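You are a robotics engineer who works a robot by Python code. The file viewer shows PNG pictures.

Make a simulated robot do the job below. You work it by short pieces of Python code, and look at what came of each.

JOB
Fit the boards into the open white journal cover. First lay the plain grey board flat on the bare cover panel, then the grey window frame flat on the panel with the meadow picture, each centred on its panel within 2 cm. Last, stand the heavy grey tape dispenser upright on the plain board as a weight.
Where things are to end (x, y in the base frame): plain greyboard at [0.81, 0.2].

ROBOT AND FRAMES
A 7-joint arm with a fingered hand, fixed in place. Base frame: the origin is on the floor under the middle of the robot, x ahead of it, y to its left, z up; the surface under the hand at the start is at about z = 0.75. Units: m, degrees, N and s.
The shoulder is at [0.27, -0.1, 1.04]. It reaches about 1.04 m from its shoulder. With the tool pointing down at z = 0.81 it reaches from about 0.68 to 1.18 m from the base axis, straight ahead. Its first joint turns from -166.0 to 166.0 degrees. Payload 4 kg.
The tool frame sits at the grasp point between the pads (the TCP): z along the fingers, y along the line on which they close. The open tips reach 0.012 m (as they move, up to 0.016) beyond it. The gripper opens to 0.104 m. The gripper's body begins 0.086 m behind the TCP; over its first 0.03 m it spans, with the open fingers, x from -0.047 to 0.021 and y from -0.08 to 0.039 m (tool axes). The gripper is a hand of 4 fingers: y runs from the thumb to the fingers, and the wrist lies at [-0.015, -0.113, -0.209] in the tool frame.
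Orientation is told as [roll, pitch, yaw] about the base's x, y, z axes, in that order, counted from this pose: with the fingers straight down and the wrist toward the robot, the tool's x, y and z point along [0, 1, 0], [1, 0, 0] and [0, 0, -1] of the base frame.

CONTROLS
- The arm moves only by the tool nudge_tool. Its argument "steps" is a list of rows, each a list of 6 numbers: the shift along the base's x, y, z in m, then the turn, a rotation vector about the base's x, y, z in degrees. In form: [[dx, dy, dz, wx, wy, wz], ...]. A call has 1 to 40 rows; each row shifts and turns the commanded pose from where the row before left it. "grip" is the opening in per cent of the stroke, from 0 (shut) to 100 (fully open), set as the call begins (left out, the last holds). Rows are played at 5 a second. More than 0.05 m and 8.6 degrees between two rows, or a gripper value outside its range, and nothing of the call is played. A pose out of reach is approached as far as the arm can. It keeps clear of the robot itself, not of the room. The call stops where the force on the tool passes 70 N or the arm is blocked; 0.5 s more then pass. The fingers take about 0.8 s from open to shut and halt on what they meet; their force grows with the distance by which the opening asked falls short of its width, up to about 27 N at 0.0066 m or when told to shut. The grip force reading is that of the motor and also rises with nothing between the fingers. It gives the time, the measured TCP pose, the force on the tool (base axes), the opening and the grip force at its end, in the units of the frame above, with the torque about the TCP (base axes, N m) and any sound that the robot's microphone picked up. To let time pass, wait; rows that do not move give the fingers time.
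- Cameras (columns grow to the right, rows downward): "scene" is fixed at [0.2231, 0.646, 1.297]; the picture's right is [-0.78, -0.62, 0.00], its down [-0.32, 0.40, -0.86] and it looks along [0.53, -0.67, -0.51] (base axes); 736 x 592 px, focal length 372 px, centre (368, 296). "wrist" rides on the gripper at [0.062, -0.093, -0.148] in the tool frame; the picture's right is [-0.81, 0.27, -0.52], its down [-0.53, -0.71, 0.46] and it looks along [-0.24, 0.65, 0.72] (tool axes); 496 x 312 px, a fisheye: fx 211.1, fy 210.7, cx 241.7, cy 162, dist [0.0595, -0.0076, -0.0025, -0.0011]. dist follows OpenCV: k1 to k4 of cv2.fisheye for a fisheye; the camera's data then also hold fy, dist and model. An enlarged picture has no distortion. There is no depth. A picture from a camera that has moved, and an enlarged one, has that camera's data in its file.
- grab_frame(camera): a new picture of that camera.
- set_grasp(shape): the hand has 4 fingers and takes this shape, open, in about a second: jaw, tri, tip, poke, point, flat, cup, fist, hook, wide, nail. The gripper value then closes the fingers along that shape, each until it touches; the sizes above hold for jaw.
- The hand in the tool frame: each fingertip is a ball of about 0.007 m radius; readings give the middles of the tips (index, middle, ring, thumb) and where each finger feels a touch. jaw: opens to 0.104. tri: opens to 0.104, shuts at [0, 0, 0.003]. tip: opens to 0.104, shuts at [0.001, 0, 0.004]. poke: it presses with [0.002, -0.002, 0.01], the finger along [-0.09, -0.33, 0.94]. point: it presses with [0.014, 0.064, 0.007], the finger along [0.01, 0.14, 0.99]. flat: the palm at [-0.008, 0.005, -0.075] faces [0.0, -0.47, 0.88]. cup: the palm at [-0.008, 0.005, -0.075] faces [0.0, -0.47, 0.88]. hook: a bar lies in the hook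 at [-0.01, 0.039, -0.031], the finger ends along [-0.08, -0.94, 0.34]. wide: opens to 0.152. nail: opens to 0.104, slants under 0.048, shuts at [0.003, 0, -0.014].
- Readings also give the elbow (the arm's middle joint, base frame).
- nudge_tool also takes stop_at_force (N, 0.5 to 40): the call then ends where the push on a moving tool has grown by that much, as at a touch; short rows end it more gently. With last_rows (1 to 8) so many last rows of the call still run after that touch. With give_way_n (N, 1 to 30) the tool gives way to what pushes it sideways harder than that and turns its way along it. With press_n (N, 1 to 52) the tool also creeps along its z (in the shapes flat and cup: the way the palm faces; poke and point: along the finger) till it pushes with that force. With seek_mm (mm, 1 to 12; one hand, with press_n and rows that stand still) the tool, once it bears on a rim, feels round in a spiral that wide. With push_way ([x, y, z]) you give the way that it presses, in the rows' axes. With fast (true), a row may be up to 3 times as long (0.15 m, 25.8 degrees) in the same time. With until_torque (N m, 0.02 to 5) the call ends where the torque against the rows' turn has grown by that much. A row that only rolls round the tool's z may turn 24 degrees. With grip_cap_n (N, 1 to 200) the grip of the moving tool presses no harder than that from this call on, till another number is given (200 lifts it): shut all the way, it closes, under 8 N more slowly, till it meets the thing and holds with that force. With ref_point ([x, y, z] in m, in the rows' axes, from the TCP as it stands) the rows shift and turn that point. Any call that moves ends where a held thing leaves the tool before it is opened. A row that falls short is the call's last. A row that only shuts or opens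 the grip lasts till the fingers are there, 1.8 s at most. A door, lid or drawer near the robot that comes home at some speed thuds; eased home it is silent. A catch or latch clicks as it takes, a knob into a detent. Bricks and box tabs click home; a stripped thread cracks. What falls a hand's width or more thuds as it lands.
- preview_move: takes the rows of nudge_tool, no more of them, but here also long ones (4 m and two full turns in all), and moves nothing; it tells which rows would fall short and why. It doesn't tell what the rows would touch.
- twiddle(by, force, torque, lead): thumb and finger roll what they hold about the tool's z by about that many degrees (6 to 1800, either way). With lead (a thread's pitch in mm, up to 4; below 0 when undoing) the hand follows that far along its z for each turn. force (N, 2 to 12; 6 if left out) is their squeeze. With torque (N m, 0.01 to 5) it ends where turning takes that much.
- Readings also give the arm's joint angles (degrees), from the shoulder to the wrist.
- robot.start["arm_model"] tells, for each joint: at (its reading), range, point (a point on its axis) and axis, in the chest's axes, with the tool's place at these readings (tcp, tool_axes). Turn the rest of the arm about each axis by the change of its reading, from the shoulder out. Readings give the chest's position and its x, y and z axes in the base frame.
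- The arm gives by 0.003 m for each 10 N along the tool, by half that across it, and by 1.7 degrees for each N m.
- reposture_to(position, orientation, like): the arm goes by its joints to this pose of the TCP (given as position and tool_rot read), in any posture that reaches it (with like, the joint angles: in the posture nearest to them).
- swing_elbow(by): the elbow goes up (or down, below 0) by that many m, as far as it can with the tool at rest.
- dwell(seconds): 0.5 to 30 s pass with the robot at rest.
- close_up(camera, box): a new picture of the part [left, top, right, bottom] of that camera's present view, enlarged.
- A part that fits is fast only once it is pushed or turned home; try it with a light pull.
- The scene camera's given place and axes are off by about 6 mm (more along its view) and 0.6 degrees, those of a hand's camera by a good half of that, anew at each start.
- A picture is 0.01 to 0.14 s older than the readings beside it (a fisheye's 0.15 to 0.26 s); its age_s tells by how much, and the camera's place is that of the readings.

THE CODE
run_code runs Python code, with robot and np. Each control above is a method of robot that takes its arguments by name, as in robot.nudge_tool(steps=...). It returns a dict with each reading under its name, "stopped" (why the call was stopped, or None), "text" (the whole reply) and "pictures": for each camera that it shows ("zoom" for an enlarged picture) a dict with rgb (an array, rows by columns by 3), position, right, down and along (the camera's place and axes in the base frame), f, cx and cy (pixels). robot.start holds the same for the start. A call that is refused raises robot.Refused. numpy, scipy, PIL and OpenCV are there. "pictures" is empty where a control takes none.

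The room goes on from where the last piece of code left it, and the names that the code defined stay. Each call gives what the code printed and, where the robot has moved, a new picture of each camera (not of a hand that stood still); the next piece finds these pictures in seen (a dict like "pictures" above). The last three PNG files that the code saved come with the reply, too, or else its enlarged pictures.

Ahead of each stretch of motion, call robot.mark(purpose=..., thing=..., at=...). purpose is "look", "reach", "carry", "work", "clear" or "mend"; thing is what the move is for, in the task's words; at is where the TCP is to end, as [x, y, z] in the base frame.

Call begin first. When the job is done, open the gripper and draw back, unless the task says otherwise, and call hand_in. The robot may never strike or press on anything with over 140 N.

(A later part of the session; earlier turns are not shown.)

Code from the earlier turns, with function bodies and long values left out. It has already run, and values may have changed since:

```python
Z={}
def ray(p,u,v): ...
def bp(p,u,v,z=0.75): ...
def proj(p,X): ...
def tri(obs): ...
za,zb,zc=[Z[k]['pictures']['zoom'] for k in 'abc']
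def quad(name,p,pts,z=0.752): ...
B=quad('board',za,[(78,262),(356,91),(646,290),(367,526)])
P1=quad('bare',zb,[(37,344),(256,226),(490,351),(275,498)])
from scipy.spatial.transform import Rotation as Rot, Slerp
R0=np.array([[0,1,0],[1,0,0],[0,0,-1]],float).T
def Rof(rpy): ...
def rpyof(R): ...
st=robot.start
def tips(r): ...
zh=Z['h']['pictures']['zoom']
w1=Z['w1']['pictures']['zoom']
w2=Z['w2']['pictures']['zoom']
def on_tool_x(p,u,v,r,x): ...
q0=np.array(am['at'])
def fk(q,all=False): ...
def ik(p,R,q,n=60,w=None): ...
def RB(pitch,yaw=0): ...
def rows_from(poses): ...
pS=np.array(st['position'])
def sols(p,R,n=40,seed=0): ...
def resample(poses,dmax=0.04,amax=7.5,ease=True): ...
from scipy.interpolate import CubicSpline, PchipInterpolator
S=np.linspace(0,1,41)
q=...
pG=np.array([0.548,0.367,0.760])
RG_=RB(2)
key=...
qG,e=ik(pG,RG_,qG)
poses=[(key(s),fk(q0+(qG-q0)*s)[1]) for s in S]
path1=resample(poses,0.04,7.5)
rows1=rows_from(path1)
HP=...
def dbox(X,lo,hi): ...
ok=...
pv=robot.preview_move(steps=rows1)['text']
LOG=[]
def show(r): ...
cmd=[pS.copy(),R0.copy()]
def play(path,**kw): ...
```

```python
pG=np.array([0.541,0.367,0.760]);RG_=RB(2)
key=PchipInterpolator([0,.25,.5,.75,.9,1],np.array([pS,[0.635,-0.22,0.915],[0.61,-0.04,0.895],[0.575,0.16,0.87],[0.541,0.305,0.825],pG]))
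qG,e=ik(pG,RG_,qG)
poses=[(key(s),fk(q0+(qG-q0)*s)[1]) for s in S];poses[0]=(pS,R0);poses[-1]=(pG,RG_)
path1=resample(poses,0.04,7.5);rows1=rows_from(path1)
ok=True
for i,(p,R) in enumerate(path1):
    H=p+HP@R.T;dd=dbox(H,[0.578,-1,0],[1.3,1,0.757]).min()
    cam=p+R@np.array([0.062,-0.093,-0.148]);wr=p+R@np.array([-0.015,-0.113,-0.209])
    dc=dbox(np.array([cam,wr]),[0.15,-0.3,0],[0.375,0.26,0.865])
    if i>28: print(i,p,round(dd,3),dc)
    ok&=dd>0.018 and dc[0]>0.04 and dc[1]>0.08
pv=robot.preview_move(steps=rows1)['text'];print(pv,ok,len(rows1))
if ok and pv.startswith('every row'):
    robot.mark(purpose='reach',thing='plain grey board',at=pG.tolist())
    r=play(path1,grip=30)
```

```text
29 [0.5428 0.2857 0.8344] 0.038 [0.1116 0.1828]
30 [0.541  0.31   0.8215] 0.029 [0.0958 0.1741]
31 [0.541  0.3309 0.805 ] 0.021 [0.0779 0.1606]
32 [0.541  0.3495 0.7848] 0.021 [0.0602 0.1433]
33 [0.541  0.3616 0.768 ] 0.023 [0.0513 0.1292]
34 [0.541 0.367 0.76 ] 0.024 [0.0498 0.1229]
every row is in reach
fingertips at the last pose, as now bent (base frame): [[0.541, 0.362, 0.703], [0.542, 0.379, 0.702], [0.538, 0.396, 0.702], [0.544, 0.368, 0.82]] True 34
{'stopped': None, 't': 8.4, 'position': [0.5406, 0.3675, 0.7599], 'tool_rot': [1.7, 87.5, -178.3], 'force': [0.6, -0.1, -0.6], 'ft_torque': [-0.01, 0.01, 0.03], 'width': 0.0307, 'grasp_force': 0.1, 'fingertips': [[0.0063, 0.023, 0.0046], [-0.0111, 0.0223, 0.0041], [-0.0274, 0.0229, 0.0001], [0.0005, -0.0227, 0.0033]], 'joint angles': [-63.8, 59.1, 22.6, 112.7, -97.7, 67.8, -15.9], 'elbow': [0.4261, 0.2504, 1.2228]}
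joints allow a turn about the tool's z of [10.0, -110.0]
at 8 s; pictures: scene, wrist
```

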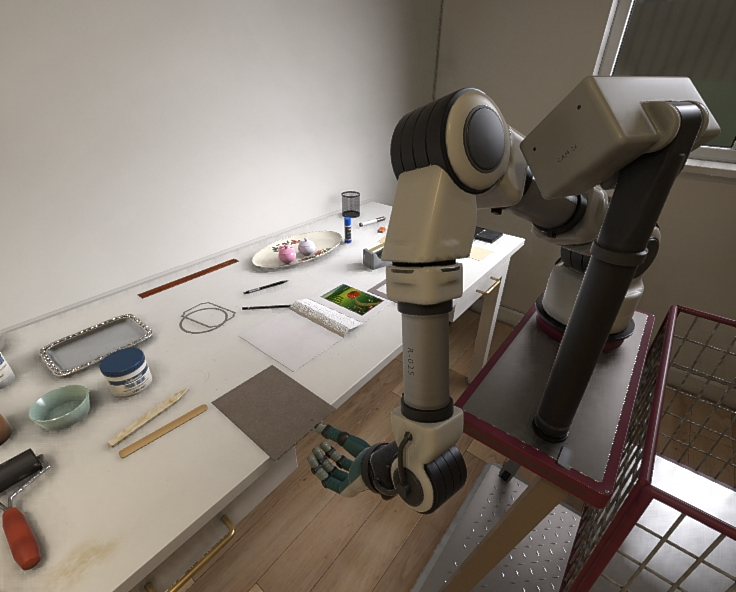

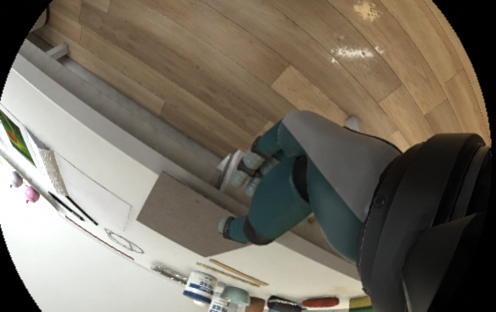

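```python
r1=r
Z['g1']=robot.close_up(camera='scene',box=[262,392,392,497])
Z['g2']=robot.close_up(camera='wrist',box=[120,135,290,275])
Z['g3']=robot.close_up(camera='wrist',box=[20,120,180,280])
g1=Z['g1']['pictures']['zoom'];g2=Z['g2']['pictures']['zoom'];g3=Z['g3']['pictures']['zoom']
print(Rof(r1['tool_rot']));print(tips(r1));print(proj(g1,tips(r1)));print(proj(g2,tips(r1)));print(proj(g2,B));print(proj(g3,B),proj(g3,P1))
print({a:b for a,b in g2.items() if a!='rgb'})
```

```text
[[ 0.     -0.0436  0.999 ]
 [-1.     -0.0013 -0.    ]
 [ 0.0013 -0.999  -0.0436]]
[[0.5442 0.3612 0.7367]
 [0.5437 0.3786 0.7374]
 [0.5397 0.3949 0.737 ]
 [0.5449 0.367  0.7824]]
[[360.1884 314.9012]
 [321.1771 352.8502]
 [291.9697 398.7688]
 [335.7572 226.883 ]]
[[356.2414 153.8603]
 [393.0066 177.9447]
 [432.4509 194.0852]
 [332.5216 269.0202]]
[[260.4103 365.5398]
 [ 69.9368 269.6844]
 [151.2848 133.627 ]
 [440.6778 306.0123]]
[[394.0264 158.6892]
 [319.8211 121.3455]
 [351.5129  68.3399]
 [464.2555 135.4982]] [[302.9904 137.0509]
 [222.953  100.0992]
 [195.1731  45.0704]
 [315.2807 106.5815]]
{'position': array([0.3979, 0.3074, 0.8589]), 'right': array([-0.5303,  0.8088, -0.254 ]), 'down': array([0.4829, 0.5345, 0.6937]), 'along': array([ 0.6968,  0.2452, -0.6741]), 'f': 520.3, 'cx': 364.3, 'cy': 115.3, 'age_s': 0.197}
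at 8 s; pictures: 022_zoom.png, 023_zoom.png, 024_zoom.png
```

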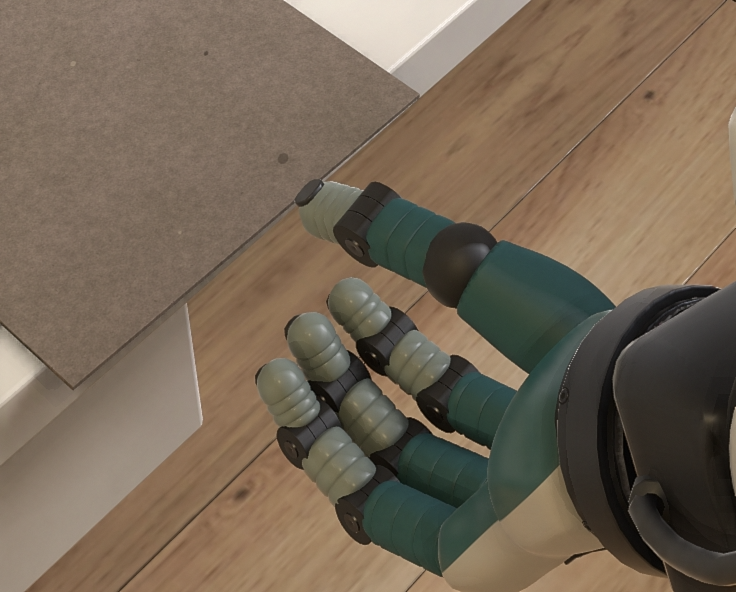

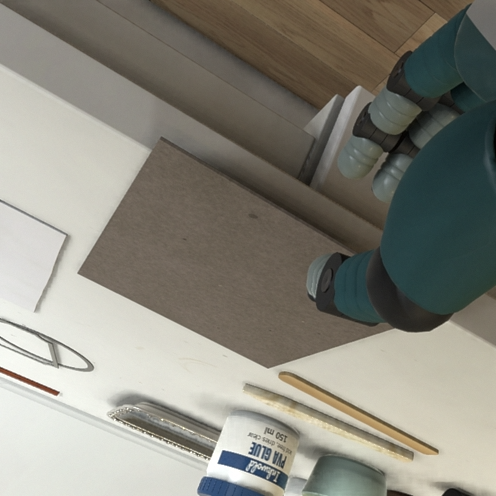

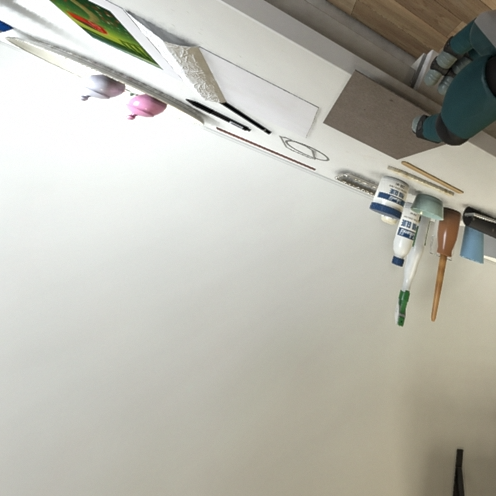

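```python
from scipy.optimize import least_squares
w3=Z['w3']['pictures']['zoom']
def corr(p,x,r=None):
    q=dict(p)
    if r is None: dR=Rot.from_rotvec(x[3:6]).as_matrix();dp=x[0:3]
    else:
        R=Rof(r['tool_rot']);dR=Rot.from_rotvec(R@x[9:12]).as_matrix();dp=R@x[6:9]
    q['position']=p['position']+dp
    for k in('right','down','along'):q[k]=dR@p[k]
    return q
# known points: (pic, reading or None, X, uv, sigma px)
KN=[(zh,None,tips(st)[3],(385,530),3),(zh,None,tips(st)[0],(118,478),3)]
for i,uv in enumerate([(350,300),(309,334),(279,381),(320,208)]): KN.append((g1,None,tips(r1)[i],uv,4))
for i,uv in [(0,(356,163)),(1,(389,186)),(3,(326,277))]: KN.append((g2,r1,tips(r1)[i],uv,5))
# free points: name -> (height over desk, [(pic,reading,uv)])
FP={'b0':(0.002,[(za,None,(78,262)),(g2,r1,(270,367))]),'b1':(0.002,[(za,None,(356,91)),(g2,r1,(78,273))]),'b2':(0.002,[(za,None,(646,290)),(g2,r1,(161,138))]),
'c3':(0.0015,[(zb,None,(275,498)),(g2,r1,(68,235))]),'c0':(0.0015,[(zb,None,(37,344)),(g2,r1,(37,312))]),
'f1':(0.0035,[(zc,None,(152,401)),(w1,st,(284,345))]),'f2':(0.002,[(zc,None,(309,301)),(w1,st,(372,402)),(w2,st,(80,331))]),'f3':(0.002,[(zc,None,(615,411)),(w1,st,(279,481))]),'f4':(0.0035,[(zc,None,(475,526)),(w1,st,(134,408))]),
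'p1':(0.0015,[(zb,None,(391,173)),(w1,st,(261,286))]),'p2':(0.0015,[(zb,None,(490,117)),(w1,st,(317,325))]),'p3':(0.0015,[(zb,None,(668,190)),(w1,st,(236,357))]),'p4':(0.0015,[(zb,None,(573,256)),(w1,st,(151,306))]),
'k':(0.0005,[(zc,None,(370,122)),(w2,st,(450,403))])}
def BA(verbose=True):
    names=list(FP)
    x0=np.r_[np.zeros(12),0.75,np.concatenate([bp(FP[n][1][0][0],*FP[n][1][0][2])[:2] for n in names])]
    def res(x):
        o=[x[0:3]/0.005,x[3:6]/np.radians(0.5),x[6:9]/0.003,x[9:12]/np.radians(0.35)]
        for p,r,X,uv,s in KN:o.append((proj(corr(p,x,r),X)-uv)/s)
        for i,n in enumerate(names):
            X=np.r_[x[13+2*i:15+2*i],x[12]+FP[n][0]]
            for p,r,uv in FP[n][1]:
                s=1.5 if r is None else np.hypot(1.0,p['f']*0.002)
                o.append((proj(corr(p,x,r),X)-uv)/s)
        return np.concatenate(o)
    s=least_squares(res,x0,x_scale=0.001,loss='soft_l1',f_scale=2);x=s.x
    sd=np.sqrt(np.diag(np.linalg.inv(s.jac.T@s.jac)))
    if verbose:
        print('scene',x[:3],np.degrees(x[3:6]),'wrist',x[6:9],np.degrees(x[9:12]),'desk',x[12],'+-',sd[12]);print(s.fun.round(1))
        for i,n in enumerate(names):print(n,x[13+2*i:15+2*i],sd[13+2*i:15+2*i])
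    return x
XC=BA();ZD=XC[12]
C=lambda p,r=None:corr(p,XC,r)
B=quad('board',C(za),[(78,262),(356,91),(646,290),(367,526)],ZD+.002)
P1=quad('bare',C(zb),[(37,344),(256,226),(490,351),(275,498)],ZD+.0015)
PIC=quad('pic',C(zb),[(391,173),(490,117),(668,190),(573,256)],ZD+.0015)
print('edge',[bp(C(za),*uv,ZD) for uv in [(343,510),(250,590),(622,271),(735,174)]])
print('edge wrist',[bp(C(g2,r1),*uv,ZD) for uv in [(152,150),(0,66),(450,316)]])
```

```text
scene [-0.005   0.      0.0058] [0.009  0.6118 0.497 ] wrist [ 0.0017  0.0005 -0.005 ] [ 0.2049 -0.1822  0.2621] desk 0.7516471128593332 +- 0.0007798449456642254
[-1.   0.   1.2  0.   1.2  1.   0.6  0.2 -1.7  0.6 -0.5  0.7  0.5  0.   0.6 -1.  -0.6 -0.3 -0.1  0.4 -0.  -0.1  1.   1.  -0.9 -0.8 -0.2 -0.7  0.4 -0.8  0.1
 -0.2  0.2  0.4  0.2 -0.5  0.6 -0.1 -0.1  0.2 -0.2 -0.1 -0.1  0.2 -0.2 -0.1 -0.   0.1 -0.1  0.   0.3 -0.5 -0.2 -1.1  1.2 -0.7  0.5 -0.4 -0.3 -1.7  0.1 -0.7
 -0.4 -0.1 -0.2 -0.  -0.1  0.4  0.1 -0.2 -0.1 -0.3 -0.2  0.7  0.3  0.7 -0.4  0.1 -0.1  0.8 -0.1 -0.2 -0.2  0.3 -2.6 31.   0.8 24.3]
b0 [0.7691 0.4386] [0.0018 0.001 ]
b1 [0.7643 0.2952] [0.0016 0.0008]
b2 [0.5727 0.2974] [0.001  0.0007]
c3 [0.7129 0.2804] [0.0014 0.0007]
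c0 [0.9097 0.2814] [0.0024 0.001 ]
f1 [ 0.8057 -0.0815] [0.0014 0.0012]
f2 [ 0.8093 -0.2277] [0.0014 0.001 ]
f3 [ 0.6175 -0.2286] [0.001  0.0011]
f4 [ 0.6153 -0.0877] [0.001 0.001]
p1 [0.8898 0.0247] [0.0019 0.0013]
p2 [ 0.8895 -0.0712] [0.0019 0.0014]
p3 [ 0.7368 -0.0741] [0.0013 0.0012]
p4 [0.7357 0.0231] [0.0013 0.0011]
k [ 0.8893 -0.4011] [0.0027 0.0017]
board
[[0.7691 0.4387 0.7536]
 [0.7641 0.2956 0.7536]
 [0.5728 0.2972 0.7536]
 [0.5753 0.4414 0.7536]]
 centre [0.6703 0.3682 0.7536] sides [0.1432, 0.1913, 0.1442, 0.1938] ang [-92.0, 179.5, 89.0, -0.8]
bare
[[0.9099 0.2813 0.7531]
 [0.9087 0.1238 0.7531]
 [0.711  0.125  0.7531]
 [0.713  0.2801 0.7531]]
 centre [0.8106 0.2026 0.7531] sides [0.1576, 0.1978, 0.1551, 0.1969] ang [-90.4, 179.6, 89.3, 0.3]
pic
[[ 0.8896  0.025   0.7531]
 [ 0.8904 -0.0725  0.7531]
 [ 0.7367 -0.0746  0.7531]
 [ 0.7355  0.0232  0.7531]]
 centre [ 0.8131 -0.0247  0.7531] sides [0.0975, 0.1537, 0.0978, 0.1542] ang [-89.5, -179.2, 90.7, 0.7]
edge [array([0.5886, 0.442 , 0.7516]), array([0.5883, 0.4826, 0.7516]), array([0.5891, 0.2948, 0.7516]), array([0.5894, 0.2208, 0.7516])]
edge wrist [array([0.5874, 0.2967, 0.7516]), array([0.5887, 0.2358, 0.7516]), array([0.5851, 0.448 , 0.7516])]
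at 8 s; pictures: none, as the robot has not moved
```

```python
del FP['k']
XC=BA();ZD=XC[12]
print('edge',[bp(C(za),*uv,ZD) for uv in [(343,510),(250,590),(622,271),(735,174)]])
print('edge wrist',[bp(C(g2,r1),*uv,ZD) for uv in [(152,150),(0,66),(450,316)]])
def line(p1,R1,n,frm=None):
    p0,Ra=frm if frm else (cmd[0].copy(),cmd[1].copy())
    sl=Slerp([0,1],Rot.from_matrix(np.array([Ra,R1])))
    ss=np.linspace(0,1,n+1) if np.isscalar(n) else np.r_[0,n]
    return [(p0+(np.array(p1)-p0)*s,sl(s).as_matrix()) for s in ss]
pP=np.array([0.5757,0.368,0.7548])
robot.mark(purpose='reach',thing='plain grey board',at=pP.tolist())
r=play(line(pP,RB(2,-1.5),[.25,.5,.7,.85,.95,1]),stop_at_force=2.0)
r2=r
Z['g4']=robot.close_up(camera='scene',box=[262,392,362,472])
Z['g5']=robot.close_up(camera='wrist',box=[180,150,290,260])
```

```text
scene [-0.0009  0.0023 -0.0005] [-0.3478  0.6525  0.295 ] wrist [ 0.0014  0.0014 -0.0036] [ 0.1612 -0.1781  0.0263] desk 0.7512698931559366 +- 0.0007478707901833639
[-0.2  0.5 -0.1 -0.7  1.3  0.6  0.5  0.5 -1.2  0.5 -0.5  0.1  0.2  0.4  0.1 -0.7 -0.6 -0.4 -0.2  0.4 -0.1 -0.1  1.2  0.5 -0.6 -0.5  0.  -0.3  0.5 -0.3  0.2
 -0.2  0.2  0.9  0.1 -0.3  0.4 -0.3 -0.  -0.1  0.1 -0.1 -0.2  0.2 -0.2 -0.3 -0.2  0.4 -0.5 -0.2  0.2 -0.2 -0.  -0.8  0.5  0.1  0.6  0.  -0.1 -0.8 -0.2 -0.4
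 -0.3  0.3 -0.1 -0.1 -0.1  0.2 -0.  -0.  -0.   0.  -0.4  1.   0.4  1.1 -0.4  0.2 -0.1  0.9 -0.1 -0.2 -0.2  0.1]
b0 [0.7669 0.4375] [0.0017 0.0009]
b1 [0.7626 0.2951] [0.0015 0.0008]
b2 [0.5726 0.2975] [0.001  0.0007]
c3 [0.7116 0.2804] [0.0014 0.0007]
c0 [0.9066 0.2811] [0.0023 0.001 ]
f1 [ 0.8046 -0.0818] [0.0014 0.0012]
f2 [ 0.8085 -0.2277] [0.0013 0.0009]
f3 [ 0.6174 -0.2293] [0.001  0.0011]
f4 [ 0.6153 -0.0881] [0.001 0.001]
p1 [0.8879 0.0245] [0.0018 0.0013]
p2 [ 0.8879 -0.0714] [0.0018 0.0014]
p3 [ 0.7361 -0.0744] [0.0013 0.0012]
p4 [0.7349 0.0229] [0.0013 0.0011]
edge [array([0.5882, 0.4415, 0.7513]), array([0.5879, 0.4818, 0.7513]), array([0.5888, 0.295 , 0.7513]), array([0.5892, 0.2212, 0.7513])]
edge wrist [array([0.5874, 0.2966, 0.7513]), array([0.5892, 0.236 , 0.7513]), array([0.584 , 0.4461, 0.7513])]
{'stopped': None, 't': 10.3, 'position': [0.575, 0.3684, 0.7554], 'tool_rot': [-2.4, 87.9, 176.1], 'force': [1.0, -0.2, -0.3], 'ft_torque': [0.01, 0.01, -0.02], 'width': 0.0307, 'grasp_force': 0.0, 'fingertips': [[0.0063, 0.023, 0.0046], [-0.0111, 0.0223, 0.0041], [-0.0274, 0.0229, 0.0001], [0.0005, -0.0227, 0.0033]], 'joint angles': [-61.6, 59.7, 20.9, 110.4, -98.6, 66.1, -17.5], 'elbow': [0.4391, 0.2445, 1.2205]}
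joints allow a turn about the tool's z of [40.0, -130.0]
at 10 s; pictures: scene, wrist, 026_zoom.png, 027_zoom.png
```

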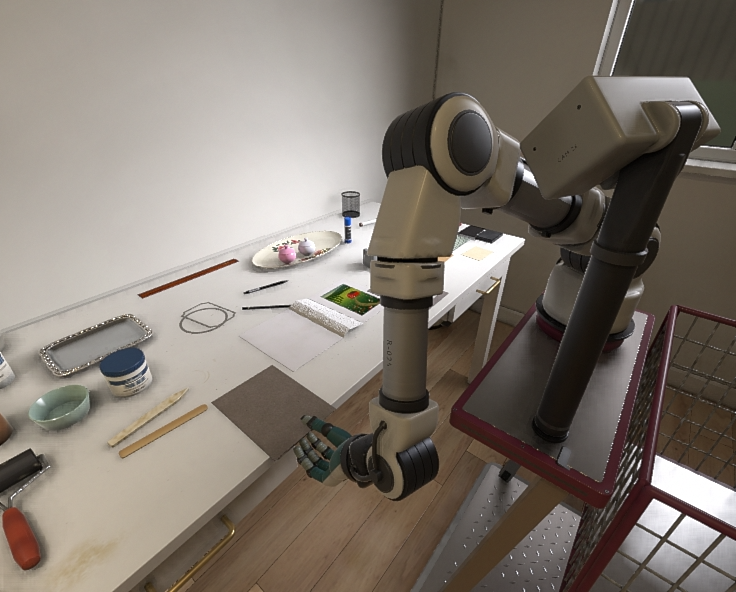

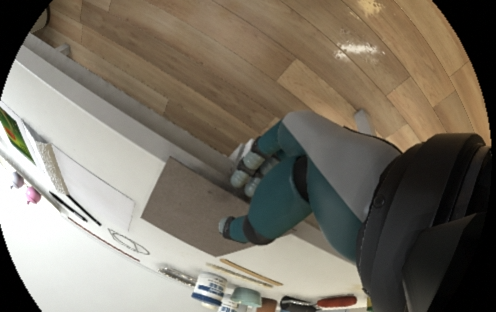

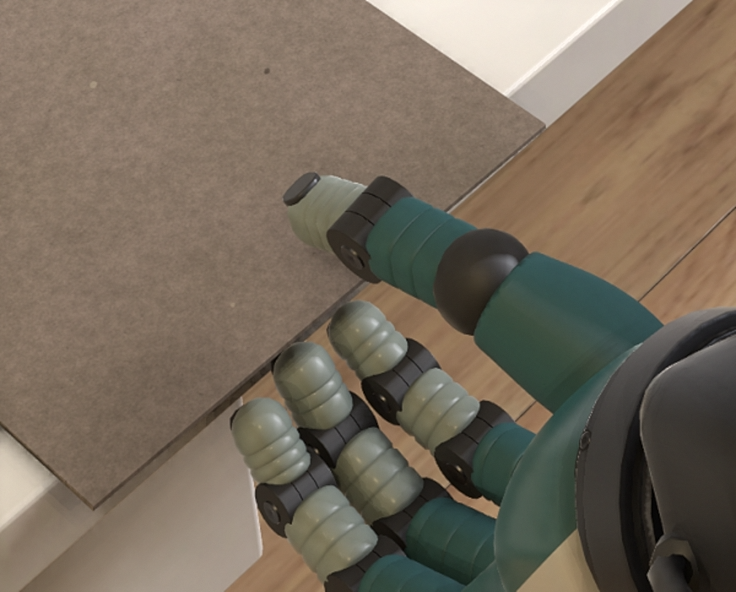

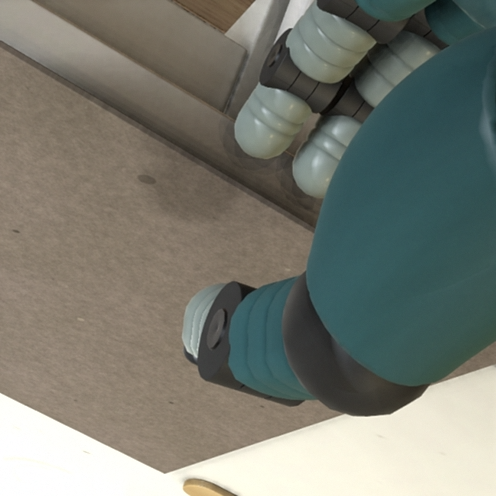

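```python
pP2=pP+np.array([0.001,0,-0.001])
robot.mark(purpose='reach',thing='plain grey board',at=pP2.tolist())
r=play(line(pP2,cmd[1],[0.6,1,1,1]),grip=0);r3=r
print(r['text'])
Z['g6']=robot.close_up(camera='scene',box=[205,355,365,480])
Z['g7']=robot.close_up(camera='wrist',box=[180,150,290,260])
```

```text
{'stopped': None, 't': 12.4, 'position': [0.5758, 0.3678, 0.7556], 'tool_rot': [6.4, 87.9, -175.2], 'force': [-0.8, -0.9, 2.3], 'ft_torque': [-0.2, 0.01, 0.01], 'width': 0.0, 'grasp_force': 26.7, 'fingertips': [[0.0035, 0.0046, 0.0029], [-0.0144, 0.0034, 0.0039], [-0.0281, 0.003, 0.0012], [-0.0005, -0.0062, 0.0034]], 'joint angles': [-61.6, 59.9, 20.8, 110.3, -98.5, 66.1, -17.8], 'elbow': [0.438, 0.2462, 1.2211]}
mean force [0.04, -0.37, 1.4]
touch [[0.0039, 0.0002, 0.0031], [-0.0136, -0.0016, 0.0034], [-0.0282, -0.0018, 0.0003], [-0.0008, -0.0017, 0.0029]]
joints allow a turn about the tool's z of [40.0, -130.0]
t: 12.4
position: [0.5758, 0.3678, 0.7556]
tool_rot: [6.4, 87.9, -175.2]
force: [-0.8, -0.9, 2.3]
mean force: [0.04, -0.37, 1.4]
ft_torque: [-0.2, 0.01, 0.01]
width: 0.0
grasp_force: 26.7
shape: jaw
fingertips: [[0.0035, 0.0046, 0.0029], [-0.0144, 0.0034, 0.0039], [-0.0281, 0.003, 0.0012], [-0.0005, -0.0062, 0.0034]]
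touch: [[0.0039, 0.0002, 0.0031], [-0.0136, -0.0016, 0.0034], [-0.0282, -0.0018, 0.0003], [-0.0008, -0.0017, 0.0029]]
joint angles: [-61.6, 59.9, 20.8, 110.3, -98.5, 66.1, -17.8]
elbow: [0.438, 0.2462, 1.2211]
joints allow a turn about the tool's z of: [40.0, -130.0]
chest position: [0.272, 0.0008, 1.0389]
chest axes: [[1.0, 0.0, -0.0015], [0.0, 1.0, -0.0006], [0.0015, 0.0006, 1.0]]
at 12 s; pictures: scene, wrist, 030_zoom.png, 031_zoom.png
```

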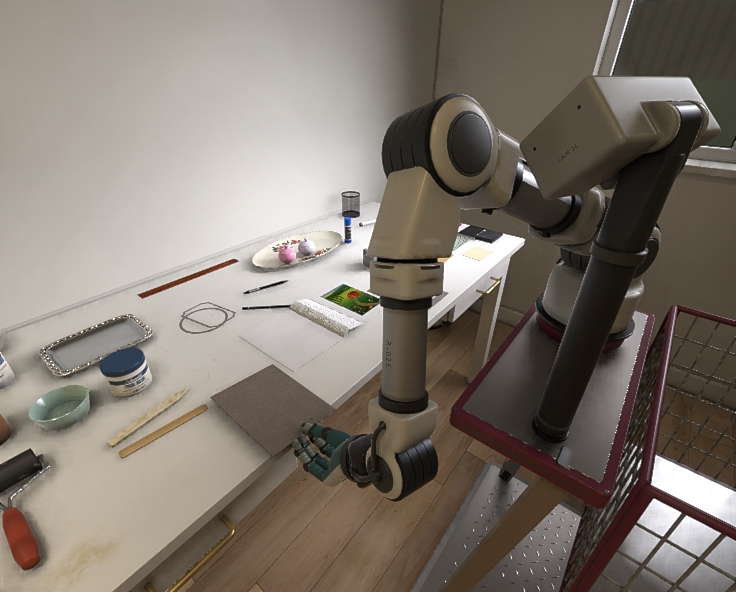

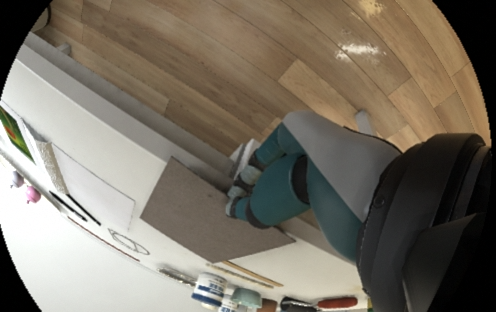

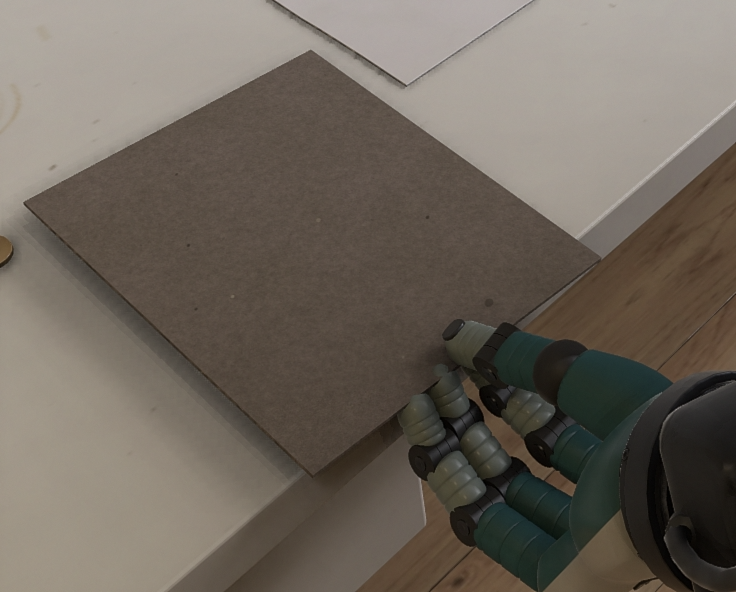

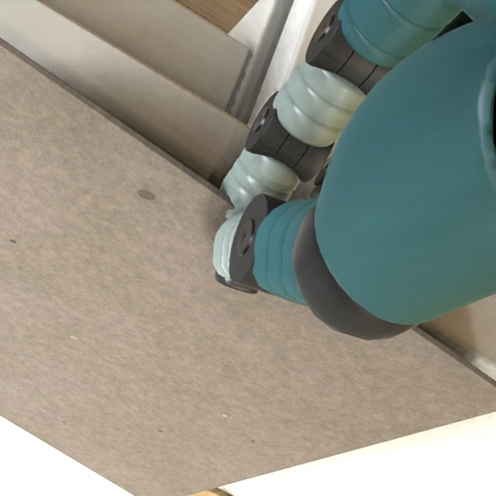

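```python
B=quad('board',C(za),[(78,262),(356,91),(646,290),(367,526)],ZD+.002)
P1=quad('bare',C(zb),[(37,344),(256,226),(490,351),(275,498)],ZD+.0015)
PIC=quad('pic',C(zb),[(391,173),(490,117),(668,190),(573,256)],ZD+.0015)
LB,WB=0.1905,0.1432
BM=np.array([[1,1,0],[1,-1,0],[-1,-1,0],[-1,1,0]])*np.array([LB/2,WB/2,0])
def fitpose(M,obs,x0):
    def res(x):
        X=x[:3]+M@Rot.from_euler('xyz',x[3:],degrees=True).as_matrix().T
        return np.concatenate([(proj(p,X[i])-uv)/s for p,i,uv,s in obs])
    s=least_squares(res,x0,x_scale=[.001]*3+[1]*3);X=s.x[:3]+M@Rot.from_euler('xyz',s.x[3:],degrees=True).as_matrix().T
    print('pose',s.x,'res',s.fun.round(1));print(X);return s.x,X
g6=C(Z['g6']['pictures']['zoom']);ww=C(seen['wrist'],r3)
xb,Xb=fitpose(BM,[(g6,i,uv,1.5) for i,uv in enumerate([(24,203),(312,50),(601,259),(313,475)])]+[(ww,i,uv,1.0) for i,uv in enumerate([(210,262),(140,219),(172,157),(295,241)])],[0.67,0.368,0.755,0,0,0])
```

```text
board
[[0.767  0.4376 0.7533]
 [0.7624 0.2953 0.7533]
 [0.5726 0.2975 0.7533]
 [0.575  0.441  0.7533]]
 centre [0.6693 0.3679 0.7533] sides [0.1424, 0.1898, 0.1435, 0.192] ang [-91.8, 179.3, 89.0, -1.0]
bare
[[0.907  0.2806 0.7528]
 [0.9066 0.1233 0.7528]
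 [0.7101 0.1252 0.7528]
 [0.7118 0.28   0.7528]]
 centre [0.8089 0.2023 0.7528] sides [0.1573, 0.1965, 0.1549, 0.1953] ang [-90.2, 179.5, 89.4, 0.2]
pic
[[ 0.888   0.0245  0.7528]
 [ 0.8892 -0.0734  0.7528]
 [ 0.7362 -0.075   0.7528]
 [ 0.7347  0.0231  0.7528]]
 centre [ 0.812  -0.0252  0.7528] sides [0.0979, 0.1531, 0.0982, 0.1533] ang [-89.3, -179.4, 90.8, 0.5]
pose [ 0.672   0.3663  0.7563  4.245  -0.9792 -1.6793] res [ 2.   0.3 -0.3 -0.4 -1.5  0.5 -0.1 -0.1  2.7  2.  -0.8 -0.8 -0.5  0.  -0.5  0.2]
[[0.7692 0.4349 0.7632]
 [0.7652 0.2922 0.7526]
 [0.5748 0.2978 0.7493]
 [0.5788 0.4405 0.7599]]
at 12 s; pictures: none, as the robot has not moved
```

```python
def rot(ax,deg): return Rot.from_euler(ax,deg,degrees=True).as_matrix()
pL=cmd[0]+np.array([0.002,-0.002,0.046]);RL=rot('x',-5)@RB(-1,-0.5)
robot.mark(purpose='carry',thing='plain grey board',at=pL.tolist())
r=play(line(pL,RL,[0.08,0.22,0.42,0.65,0.87,1]));r4=r
Z['g8']=robot.close_up(camera='scene',box=[185,330,360,470])
```

```text
{'stopped': None, 't': 14.1, 'position': [0.5782, 0.3672, 0.8015], 'tool_rot': [101.8, 84.8, -78.6], 'force': [-0.3, -0.2, -0.3], 'ft_torque': [0.01, 0.04, -0.01], 'width': 0.0, 'grasp_force': 26.9, 'fingertips': [[0.0037, 0.0073, 0.0022], [-0.0123, 0.002, 0.003], [-0.0264, -0.0004, -0.0003], [0.0012, -0.0052, 0.0024]], 'joint angles': [-61.8, 55.9, 21.5, 111.4, -94.8, 69.8, -25.3], 'elbow': [0.4356, 0.2347, 1.2454]}
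touch [[0.0062, 0.0028, 0.0035], [-0.0115, -0.0022, 0.0033], [-0.0243, -0.0069, 0.0], [0.0007, -0.0013, 0.0027]]
joints allow a turn about the tool's z of [50.0, -120.0]
at 14 s; pictures: scene, wrist, 034_zoom.png
```

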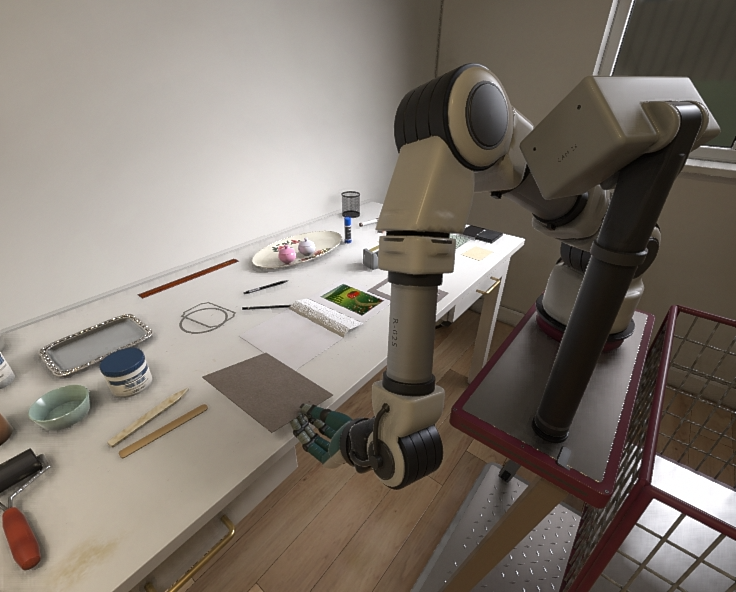

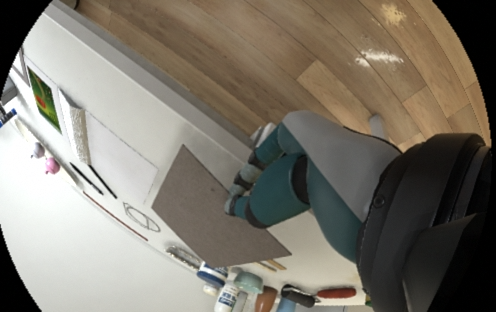

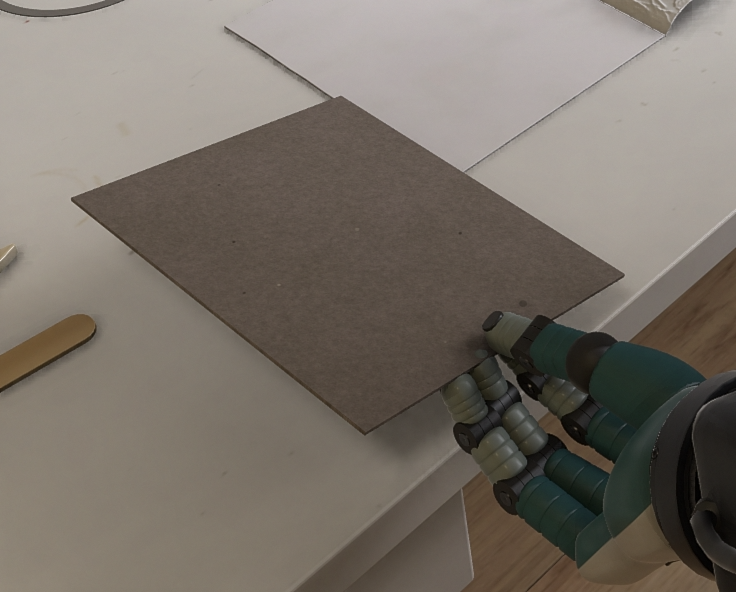

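```python
g8=C(Z['g8']['pictures']['zoom']);ww=C(seen['wrist'],r4)
xb,Xb=fitpose(BM,[(g8,i,uv,1.5) for i,uv in enumerate([(71,198),(341,96),(625,275),(365,432)])]+[(ww,i,uv,1.0) for i,uv in enumerate([(204,267),(152,202),(184,144),(291,255)])],[0.67,0.368,0.8,0,0,0])
R4=Rof(r4['tool_rot']);p4=np.array(r4['position'])
Rb=Rot.from_euler('xyz',xb[3:],degrees=True).as_matrix()
print('tips in the board frame',(tips(r4)-xb[:3])@Rb, -LB/2)
print('touch in board frame',(p4+np.array(r4['touch'])@R4.T-xb[:3])@Rb)
Rb_t=R4.T@Rb;pb_t=R4.T@(xb[:3]-p4);print(Rb_t,pb_t)
Z['g9']=robot.close_up(camera='wrist',box=[135,125,305,280])
```

```text
pose [ 0.6749  0.3671  0.8004 13.6104 -1.1772  0.8124] res [ 3.6 -0.7  1.1 -0.  -2.5  1.  -0.4 -1.7  8.1  0.2 -0.3  4.1  0.3  0.6 -0.8 -1.2]
[[0.7688 0.438  0.8192]
 [0.7714 0.2989 0.7855]
 [0.581  0.2962 0.7815]
 [0.5783 0.4353 0.8152]]
tips in the board frame [[-0.0945 -0.0037 -0.003 ]
 [-0.0934  0.0131 -0.0031]
 [-0.0964  0.0273 -0.0054]
 [-0.0942  0.0026  0.008 ]] -0.09525
touch in board frame [[-0.0933 -0.0047  0.0021]
 [-0.0931  0.0137  0.0011]
 [-0.0961  0.0274  0.0014]
 [-0.0939  0.0018  0.0042]]
[[-0.0201 -0.9469  0.321 ]
 [-0.0038 -0.321  -0.9471]
 [ 0.9998 -0.0202  0.0028]] [-0.0008  0.0029  0.0966]
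at 14 s; pictures: 036_zoom.png
```

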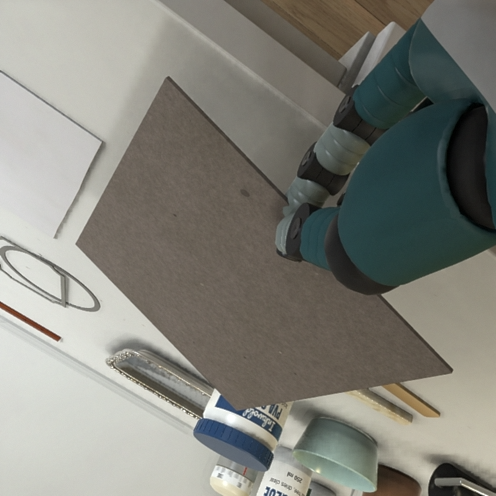

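```python
g9=C(Z['g9']['pictures']['zoom'],r4)
xb,Xb=fitpose(BM,[(g8,i,uv,1.5) for i,uv in enumerate([(71,198),(341,96),(625,275),(365,432)])]+[(g9,i,uv,1.5) for i,uv in enumerate([(238,409),(76,244),(168,77),(453,371)])],xb)
Rb=Rot.from_euler('xyz',xb[3:],degrees=True).as_matrix()
print('tips in the board frame',(tips(r4)-xb[:3])@Rb, -LB/2)
Rb_t=R4.T@Rb;pb_t=R4.T@(xb[:3]-p4);print(Rb_t,pb_t)
g1c=C(g1)
for n,uv,x in [('ring tip',(279,381),-.0274),('ring dip',(295,443),-.037),('ring pip',(355,518),-.039),('knuckle',(445,572),-.045)]:
    print('30%',n,on_tool_x(g1c,*uv,r1,x))
for n,uv,x in [('ring dip',(466,440),-.036),('ring pip',(508,497),-.039),('knuckle',(580,570),-.045)]:
    print('shut',n,on_tool_x(g8,*uv,r4,x))
```

```text
pose [ 0.6733  0.368   0.8021 13.1699 -1.3962  1.1308] res [ 2.6  0.2  0.2 -1.3 -1.6 -0.1  1.1 -0.3  1.4  0.6  1.  -0.2  1.2  1.7 -0.7 -0.3]
[[0.7667 0.4396 0.8207]
 [0.7703 0.3002 0.7881]
 [0.5799 0.2964 0.7835]
 [0.5763 0.4358 0.8161]]
tips in the board frame [[-0.093  -0.0044 -0.0043]
 [-0.0918  0.0124 -0.0043]
 [-0.0947  0.0266 -0.0065]
 [-0.0927  0.0019  0.0068]] -0.09525
[[-0.0253 -0.9491  0.3139]
 [-0.0081 -0.3138 -0.9495]
 [ 0.9996 -0.0265  0.0002]] [-0.0015  0.001   0.0951]
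30% ring tip [-0.0274  0.0229  0.    ]
30% ring dip [-0.037   0.0272 -0.0162]
30% ring pip [-0.039   0.0367 -0.0417]
30% knuckle [-0.045   0.0141 -0.084 ]
shut ring dip [-0.036   0.008  -0.0159]
shut ring pip [-0.039   0.0181 -0.041 ]
shut knuckle [-0.045   0.0121 -0.0865]
at 14 s; pictures: none, as the robot has not moved
```

```python
def tool_for_board(pb,Rb_): 
    R=Rb_@Rb_t.T; return pb-R@pb_t,R
FAR=np.array([0.8100+LB/2+0.001,0.2025,ZD+0.0015+0.002])   # middle of far top edge when laid
def board_at(th,lift,dx=0):
    Rb_=rot('z',-0.3)@rot('y',th); return FAR+np.array([dx,0,lift])-Rb_@np.array([LB/2,0,0]),Rb_
pT,RT=tool_for_board(*board_at(15,0.008))
sl=Slerp([0,1],Rot.from_matrix(np.array([cmd[1],RT])))
Rmid=tool_for_board(xb[:3],rot('y',4))[1]
sl=Slerp([0,.45,1],Rot.from_matrix(np.array([cmd[1],Rmid,RT])))
poses=[(cmd[0]+(pT-cmd[0])*s+np.array([0,0,0.018])*np.sin(np.pi*s),sl(s).as_matrix()) for s in S]
path=resample(poses,0.022,4)
HS=np.array([[-.039,.02,-.041],[-.036,.01,-.016],[-.045,.03,-.088],[0.01,.028,-.041]])
for p,R in path:
    X=p+(pb_t+BM@Rb_t.T)@R.T;print(p,'board low',X[:,2].min().round(4),'hand low',((p+HS@R.T)[:,2].min()-0.009).round(4))
pv=robot.preview_move(steps=rows_from(path))['text'];print(pv)
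if pv.startswith('every row'):
    robot.mark(purpose='carry',thing='plain grey board',at=pT.tolist())
    r=play(path);r5=r
    Z['i1']=robot.close_up(camera='scene',box=[225,285,385,410])
    Z['i2']=robot.close_up(camera='wrist',box=[135,125,305,280])
```

```text
[0.5787 0.366  0.7998] board low 0.7816 hand low 0.7554
[0.5831 0.3611 0.8019] board low 0.7849 hand low 0.7574
[0.5924 0.3507 0.8064] board low 0.7917 hand low 0.7616
[0.605  0.3366 0.812 ] board low 0.7978 hand low 0.767
[0.6177 0.3224 0.817 ] board low 0.8025 hand low 0.7717
[0.6305 0.3081 0.821 ] board low 0.8063 hand low 0.7756
[0.6435 0.2936 0.8237] board low 0.809 hand low 0.7782
[0.6565 0.279  0.825 ] board low 0.8043 hand low 0.7824
[0.6696 0.2643 0.8249] board low 0.7982 hand low 0.7852
[0.6827 0.2497 0.8234] board low 0.7908 hand low 0.7867
[0.6957 0.2352 0.8209] board low 0.7823 hand low 0.787
[0.7086 0.2207 0.8176] board low 0.7732 hand low 0.7867
[0.7183 0.2099 0.8148] board low 0.7661 hand low 0.7855
[0.7228 0.2049 0.8134] board low 0.7628 hand low 0.7846
every row is in reach
fingertips at the last pose, as now bent (base frame): [[0.723, 0.2, 0.808], [0.723, 0.217, 0.807], [0.721, 0.232, 0.807], [0.725, 0.206, 0.818]]
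{'stopped': None, 't': 17.5, 'position': [0.7218, 0.2052, 0.8126], 'tool_rot': [49.7, 66.0, -129.8], 'force': [0.2, -0.1, -0.5], 'ft_torque': [-0.04, 0.05, 0.0], 'width': 0.0, 'grasp_force': 26.9, 'fingertips': [[0.0064, 0.0073, 0.0046], [-0.0129, 0.0035, 0.0039], [-0.0269, 0.0015, -0.0001], [0.0012, -0.0052, 0.0024]], 'joint angles': [-38.3, 44.6, 17.2, 121.9, -94.6, 49.3, -52.4], 'elbow': [0.519, 0.1108, 1.3119]}
touch [[0.0068, 0.0032, 0.0043], [-0.0118, -0.002, 0.0037], [-0.0261, -0.0052, -0.0001], [0.0003, -0.0016, 0.0026]]
joints allow a turn about the tool's z of [70.0, -190.0]
at 18 s; pictures: scene, wrist, 039_zoom.png, 040_zoom.png
```

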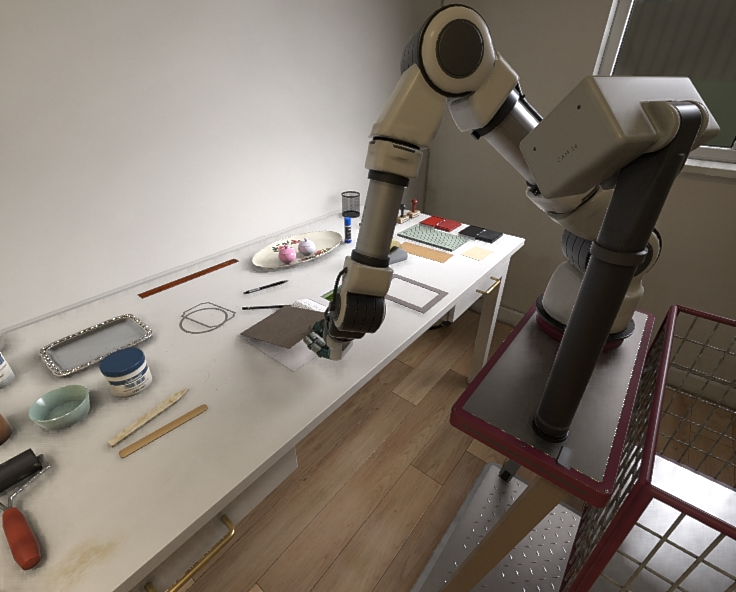

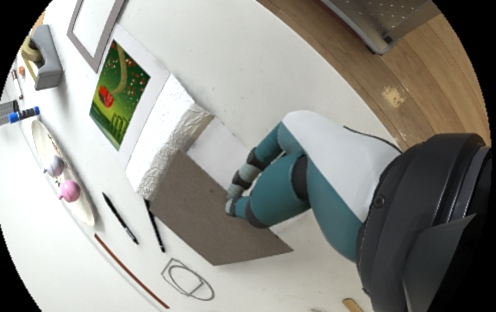

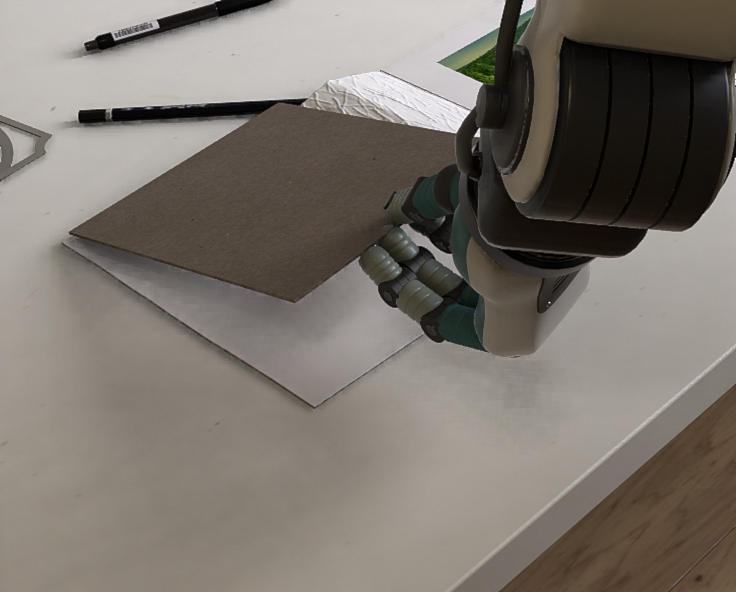

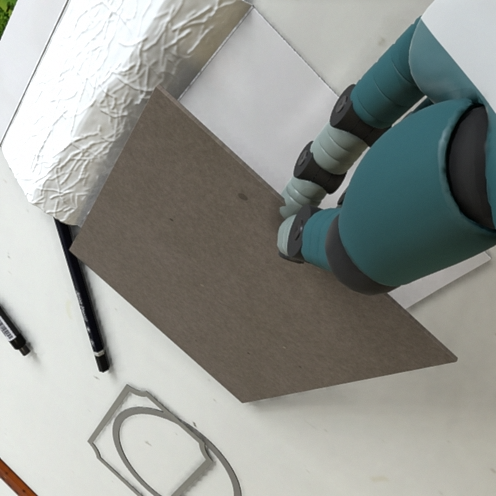

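```python
i1=C(Z['i1']['pictures']['zoom']);i2=C(Z['i2']['pictures']['zoom'],r5)
xb,Xb=fitpose(BM,[(i1,0,(69,233),1.5),(i1,1,(280,102),1.5),(i1,3,(295,300),1.5)]+[(i2,i,uv,1.5) for i,uv in enumerate([(243,403),(70,249),(158,88),(457,359)])],np.r_[board_at(15,0.008)[0],0,15,0])
R5=Rof(r5['tool_rot']);p5=np.array(r5['position'])
Rb=Rot.from_euler('xyz',xb[3:],degrees=True).as_matrix()
print('tips in the board frame',(tips(r5)-xb[:3])@Rb, -LB/2)
Rb_t=R5.T@Rb;pb_t=R5.T@(xb[:3]-p5);print(Rb_t,pb_t)
print('panel corners in wrist',proj(i2,P1), bp(i2,252,6,ZD+.0015),bp(i2,490,260,ZD+.0015))
Z['i3']=robot.close_up(camera='wrist',box=[10,10,90,100])
Z['i4']=robot.close_up(camera='wrist',box=[55,0,215,160])
```

```text
pose [ 0.815   0.2039  0.7878 -4.1034 15.2255 -0.4001] res [ 1.7 -1.3 -0.2 -0.3  0.2 -0.4  1.5 -0.3  0.7  1.   1.   0.7 -0.9 -0.2]
[[0.906  0.2747 0.7579]
 [0.9077 0.1318 0.7678]
 [0.7239 0.1331 0.8178]
 [0.7222 0.2759 0.8079]]
tips in the board frame [[-0.092  -0.0074 -0.006 ]
 [-0.0922  0.0122 -0.0071]
 [-0.0958  0.0264 -0.0086]
 [-0.094   0.0008  0.0048]] -0.09525
[[-0.0259 -0.969   0.2457]
 [-0.0092 -0.2456 -0.9693]
 [ 0.9996 -0.0274 -0.0025]] [-0.0017 -0.0012  0.0964]
panel corners in wrist [[254.865  403.0058]
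 [ 80.3803 226.3738]
 [253.6965   8.7977]
 [497.5978 262.5608]] [0.7097 0.1238 0.7528] [0.7136 0.2773 0.7528]
at 18 s; pictures: 042_zoom.png, 043_zoom.png
```

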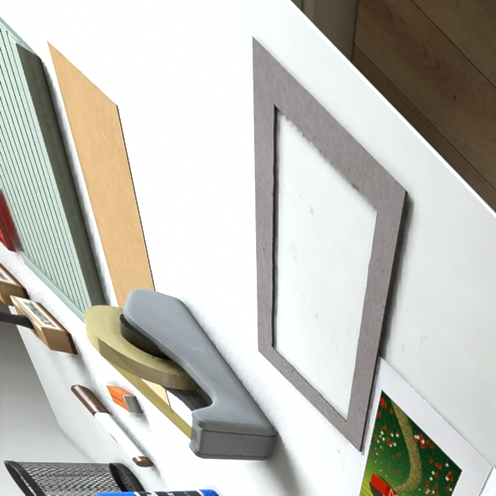

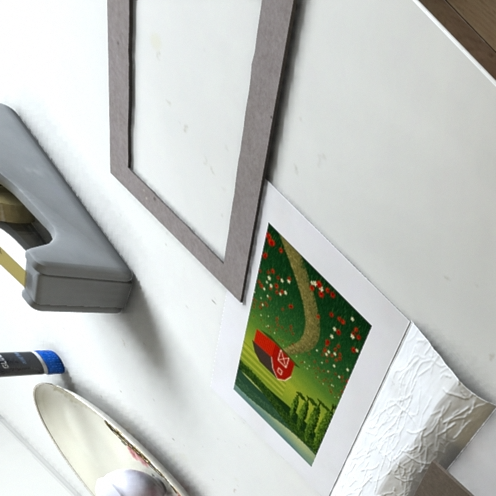

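```python
pD,RD=tool_for_board(*board_at(14,-0.0005))
off=cmd[0]-p5;offR=cmd[1]@R5.T
pathD=line(pD+off,offR@RD,[.3,.7,1])
TI=np.array([0.0063,0.019,0.0046])
c0=pD+RD@TI
Rend=RB(55,0)
sl=Slerp([0,1],Rot.from_matrix(np.array([RD,Rend])))
HO=np.array([[-.03,.019,0,0.007],[-.036,.024,-.016,.008],[-.034,.034,-.041,.009],[-.04,.025,-.088,.012],[0.01,.036,-.041,.009],[-0.011,.042,-.038,.009]])
th0=np.degrees(np.arcsin((c0[2]+0.009-FAR[2])/LB));print('tilt after opening',th0,c0)
pathR=[(pD,RD)]
for s,l in zip([.08,.2,.34,.5,.66,.82,.94,1],[.15,.4,.65,.85,.96,1,1,1]):
    R=sl(s).as_matrix();th=th0+(5.5-th0)*l
    d=0.003-0.007*np.radians(s*41+(th0-th))*0.9
    c=np.array([FAR[0]-(LB-d)*np.cos(np.radians(th))-0.009*np.sin(np.radians(th)),c0[1],FAR[2]+LB*np.sin(np.radians(th))-0.009])
    pathR.append((c-R@TI,R))
pe=pathR[-1][0]
for dx,dz in [(-0.004,0),(-0.011,0.001),(-0.02,0.004),(-0.027,0.014),(-0.03,0.028),(-0.03,0.036)]:
    pathR.append((pe+np.array([dx,0,dz]),Rend))
for p,R in pathR: print(p,'index',p+R@TI,'low',(((p+HO[:,:3]@R.T)[:,2]-HO[:,3])).min().round(4),'thumb',p+R@np.array([0,-0.019,0.003]))
rows=rows_from(pathD)+rows_from(pathR);print(np.array(rows))
print(robot.preview_move(steps=rows)['text'])
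```

```text
tilt after opening 11.180839407531005 [0.7202 0.1933 0.7827]
[0.7202 0.2042 0.8001] index [0.7202 0.1933 0.7827] low 0.7583 thumb [0.7277 0.2087 0.8172]
[0.7208 0.2039 0.7975] index [0.7197 0.1933 0.7799] low 0.7584 thumb [0.7294 0.208  0.8142]
[0.7212 0.2034 0.793 ] index [0.7185 0.1933 0.7753] low 0.7583 thumb [0.7312 0.207  0.809 ]
[0.7219 0.2027 0.7882] index [0.7173 0.1933 0.7706] low 0.7589 thumb [0.7335 0.2057 0.8033]
[0.7229 0.202  0.7842] index [0.7161 0.1933 0.7668] low 0.7581 thumb [0.7362 0.2042 0.7979]
[0.7241 0.2012 0.7815] index [0.7152 0.1933 0.7648] low 0.7579 thumb [0.7389 0.2027 0.7938]
[0.7253 0.2005 0.7799] index [0.7144 0.1933 0.764 ] low 0.7589 thumb [0.7414 0.2012 0.7905]
[0.7262 0.1999 0.7791] index [0.7139 0.1933 0.764 ] low 0.7602 thumb [0.7431 0.2001 0.7883]
[0.7266 0.1996 0.7787] index [0.7136 0.1933 0.764 ] low 0.7608 thumb [0.7439 0.1996 0.7871]
[0.7226 0.1996 0.7787] index [0.7096 0.1933 0.764 ] low 0.7608 thumb [0.7399 0.1996 0.7871]
[0.7156 0.1996 0.7797] index [0.7026 0.1933 0.765 ] low 0.7618 thumb [0.7329 0.1996 0.7881]
[0.7066 0.1996 0.7827] index [0.6936 0.1933 0.768 ] low 0.7648 thumb [0.7239 0.1996 0.7911]
[0.6996 0.1996 0.7927] index [0.6866 0.1933 0.778 ] low 0.7748 thumb [0.7169 0.1996 0.8011]
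[0.6966 0.1996 0.8067] index [0.6836 0.1933 0.792 ] low 0.7888 thumb [0.7139 0.1996 0.8151]
[0.6966 0.1996 0.8147] index [0.6836 0.1933 0.8   ] low 0.7968 thumb [0.7139 0.1996 0.8231]
[[-0.0005 -0.0003 -0.0037  1.1912 -0.3715 -0.2752]
 [-0.0007 -0.0004 -0.005   1.5883 -0.4954 -0.3669]
 [-0.0005 -0.0003 -0.0037  1.1912 -0.3715 -0.2752]
 [ 0.0007 -0.0003 -0.0026  1.0374  3.2326 -0.5313]
 [ 0.0004 -0.0005 -0.0045  1.556   4.8489 -0.7969]
 [ 0.0007 -0.0006 -0.0047  1.8154  5.6571 -0.9298]
 [ 0.001  -0.0007 -0.0041  2.0747  6.4652 -1.0626]
 [ 0.0012 -0.0008 -0.0026  2.0747  6.4652 -1.0626]
 [ 0.0012 -0.0008 -0.0016  2.0747  6.4652 -1.0626]
 [ 0.0009 -0.0006 -0.0008  1.556   4.8489 -0.7969]
 [ 0.0004 -0.0003 -0.0004  0.778   2.4245 -0.3985]
 [-0.004   0.      0.      0.     -0.      0.    ]
 [-0.007   0.      0.001   0.      0.      0.    ]
 [-0.009   0.      0.003   0.      0.      0.    ]
 [-0.007   0.      0.01    0.      0.      0.    ]
 [-0.003   0.      0.014   0.      0.      0.    ]
 [ 0.      0.      0.008   0.      0.      0.    ]]
every row is in reach
fingertips at the last pose, as now bent (base frame): [[0.693, 0.194, 0.809], [0.696, 0.213, 0.811], [0.696, 0.228, 0.816], [0.702, 0.199, 0.818]]
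at 18 s; pictures: scene, wrist
```

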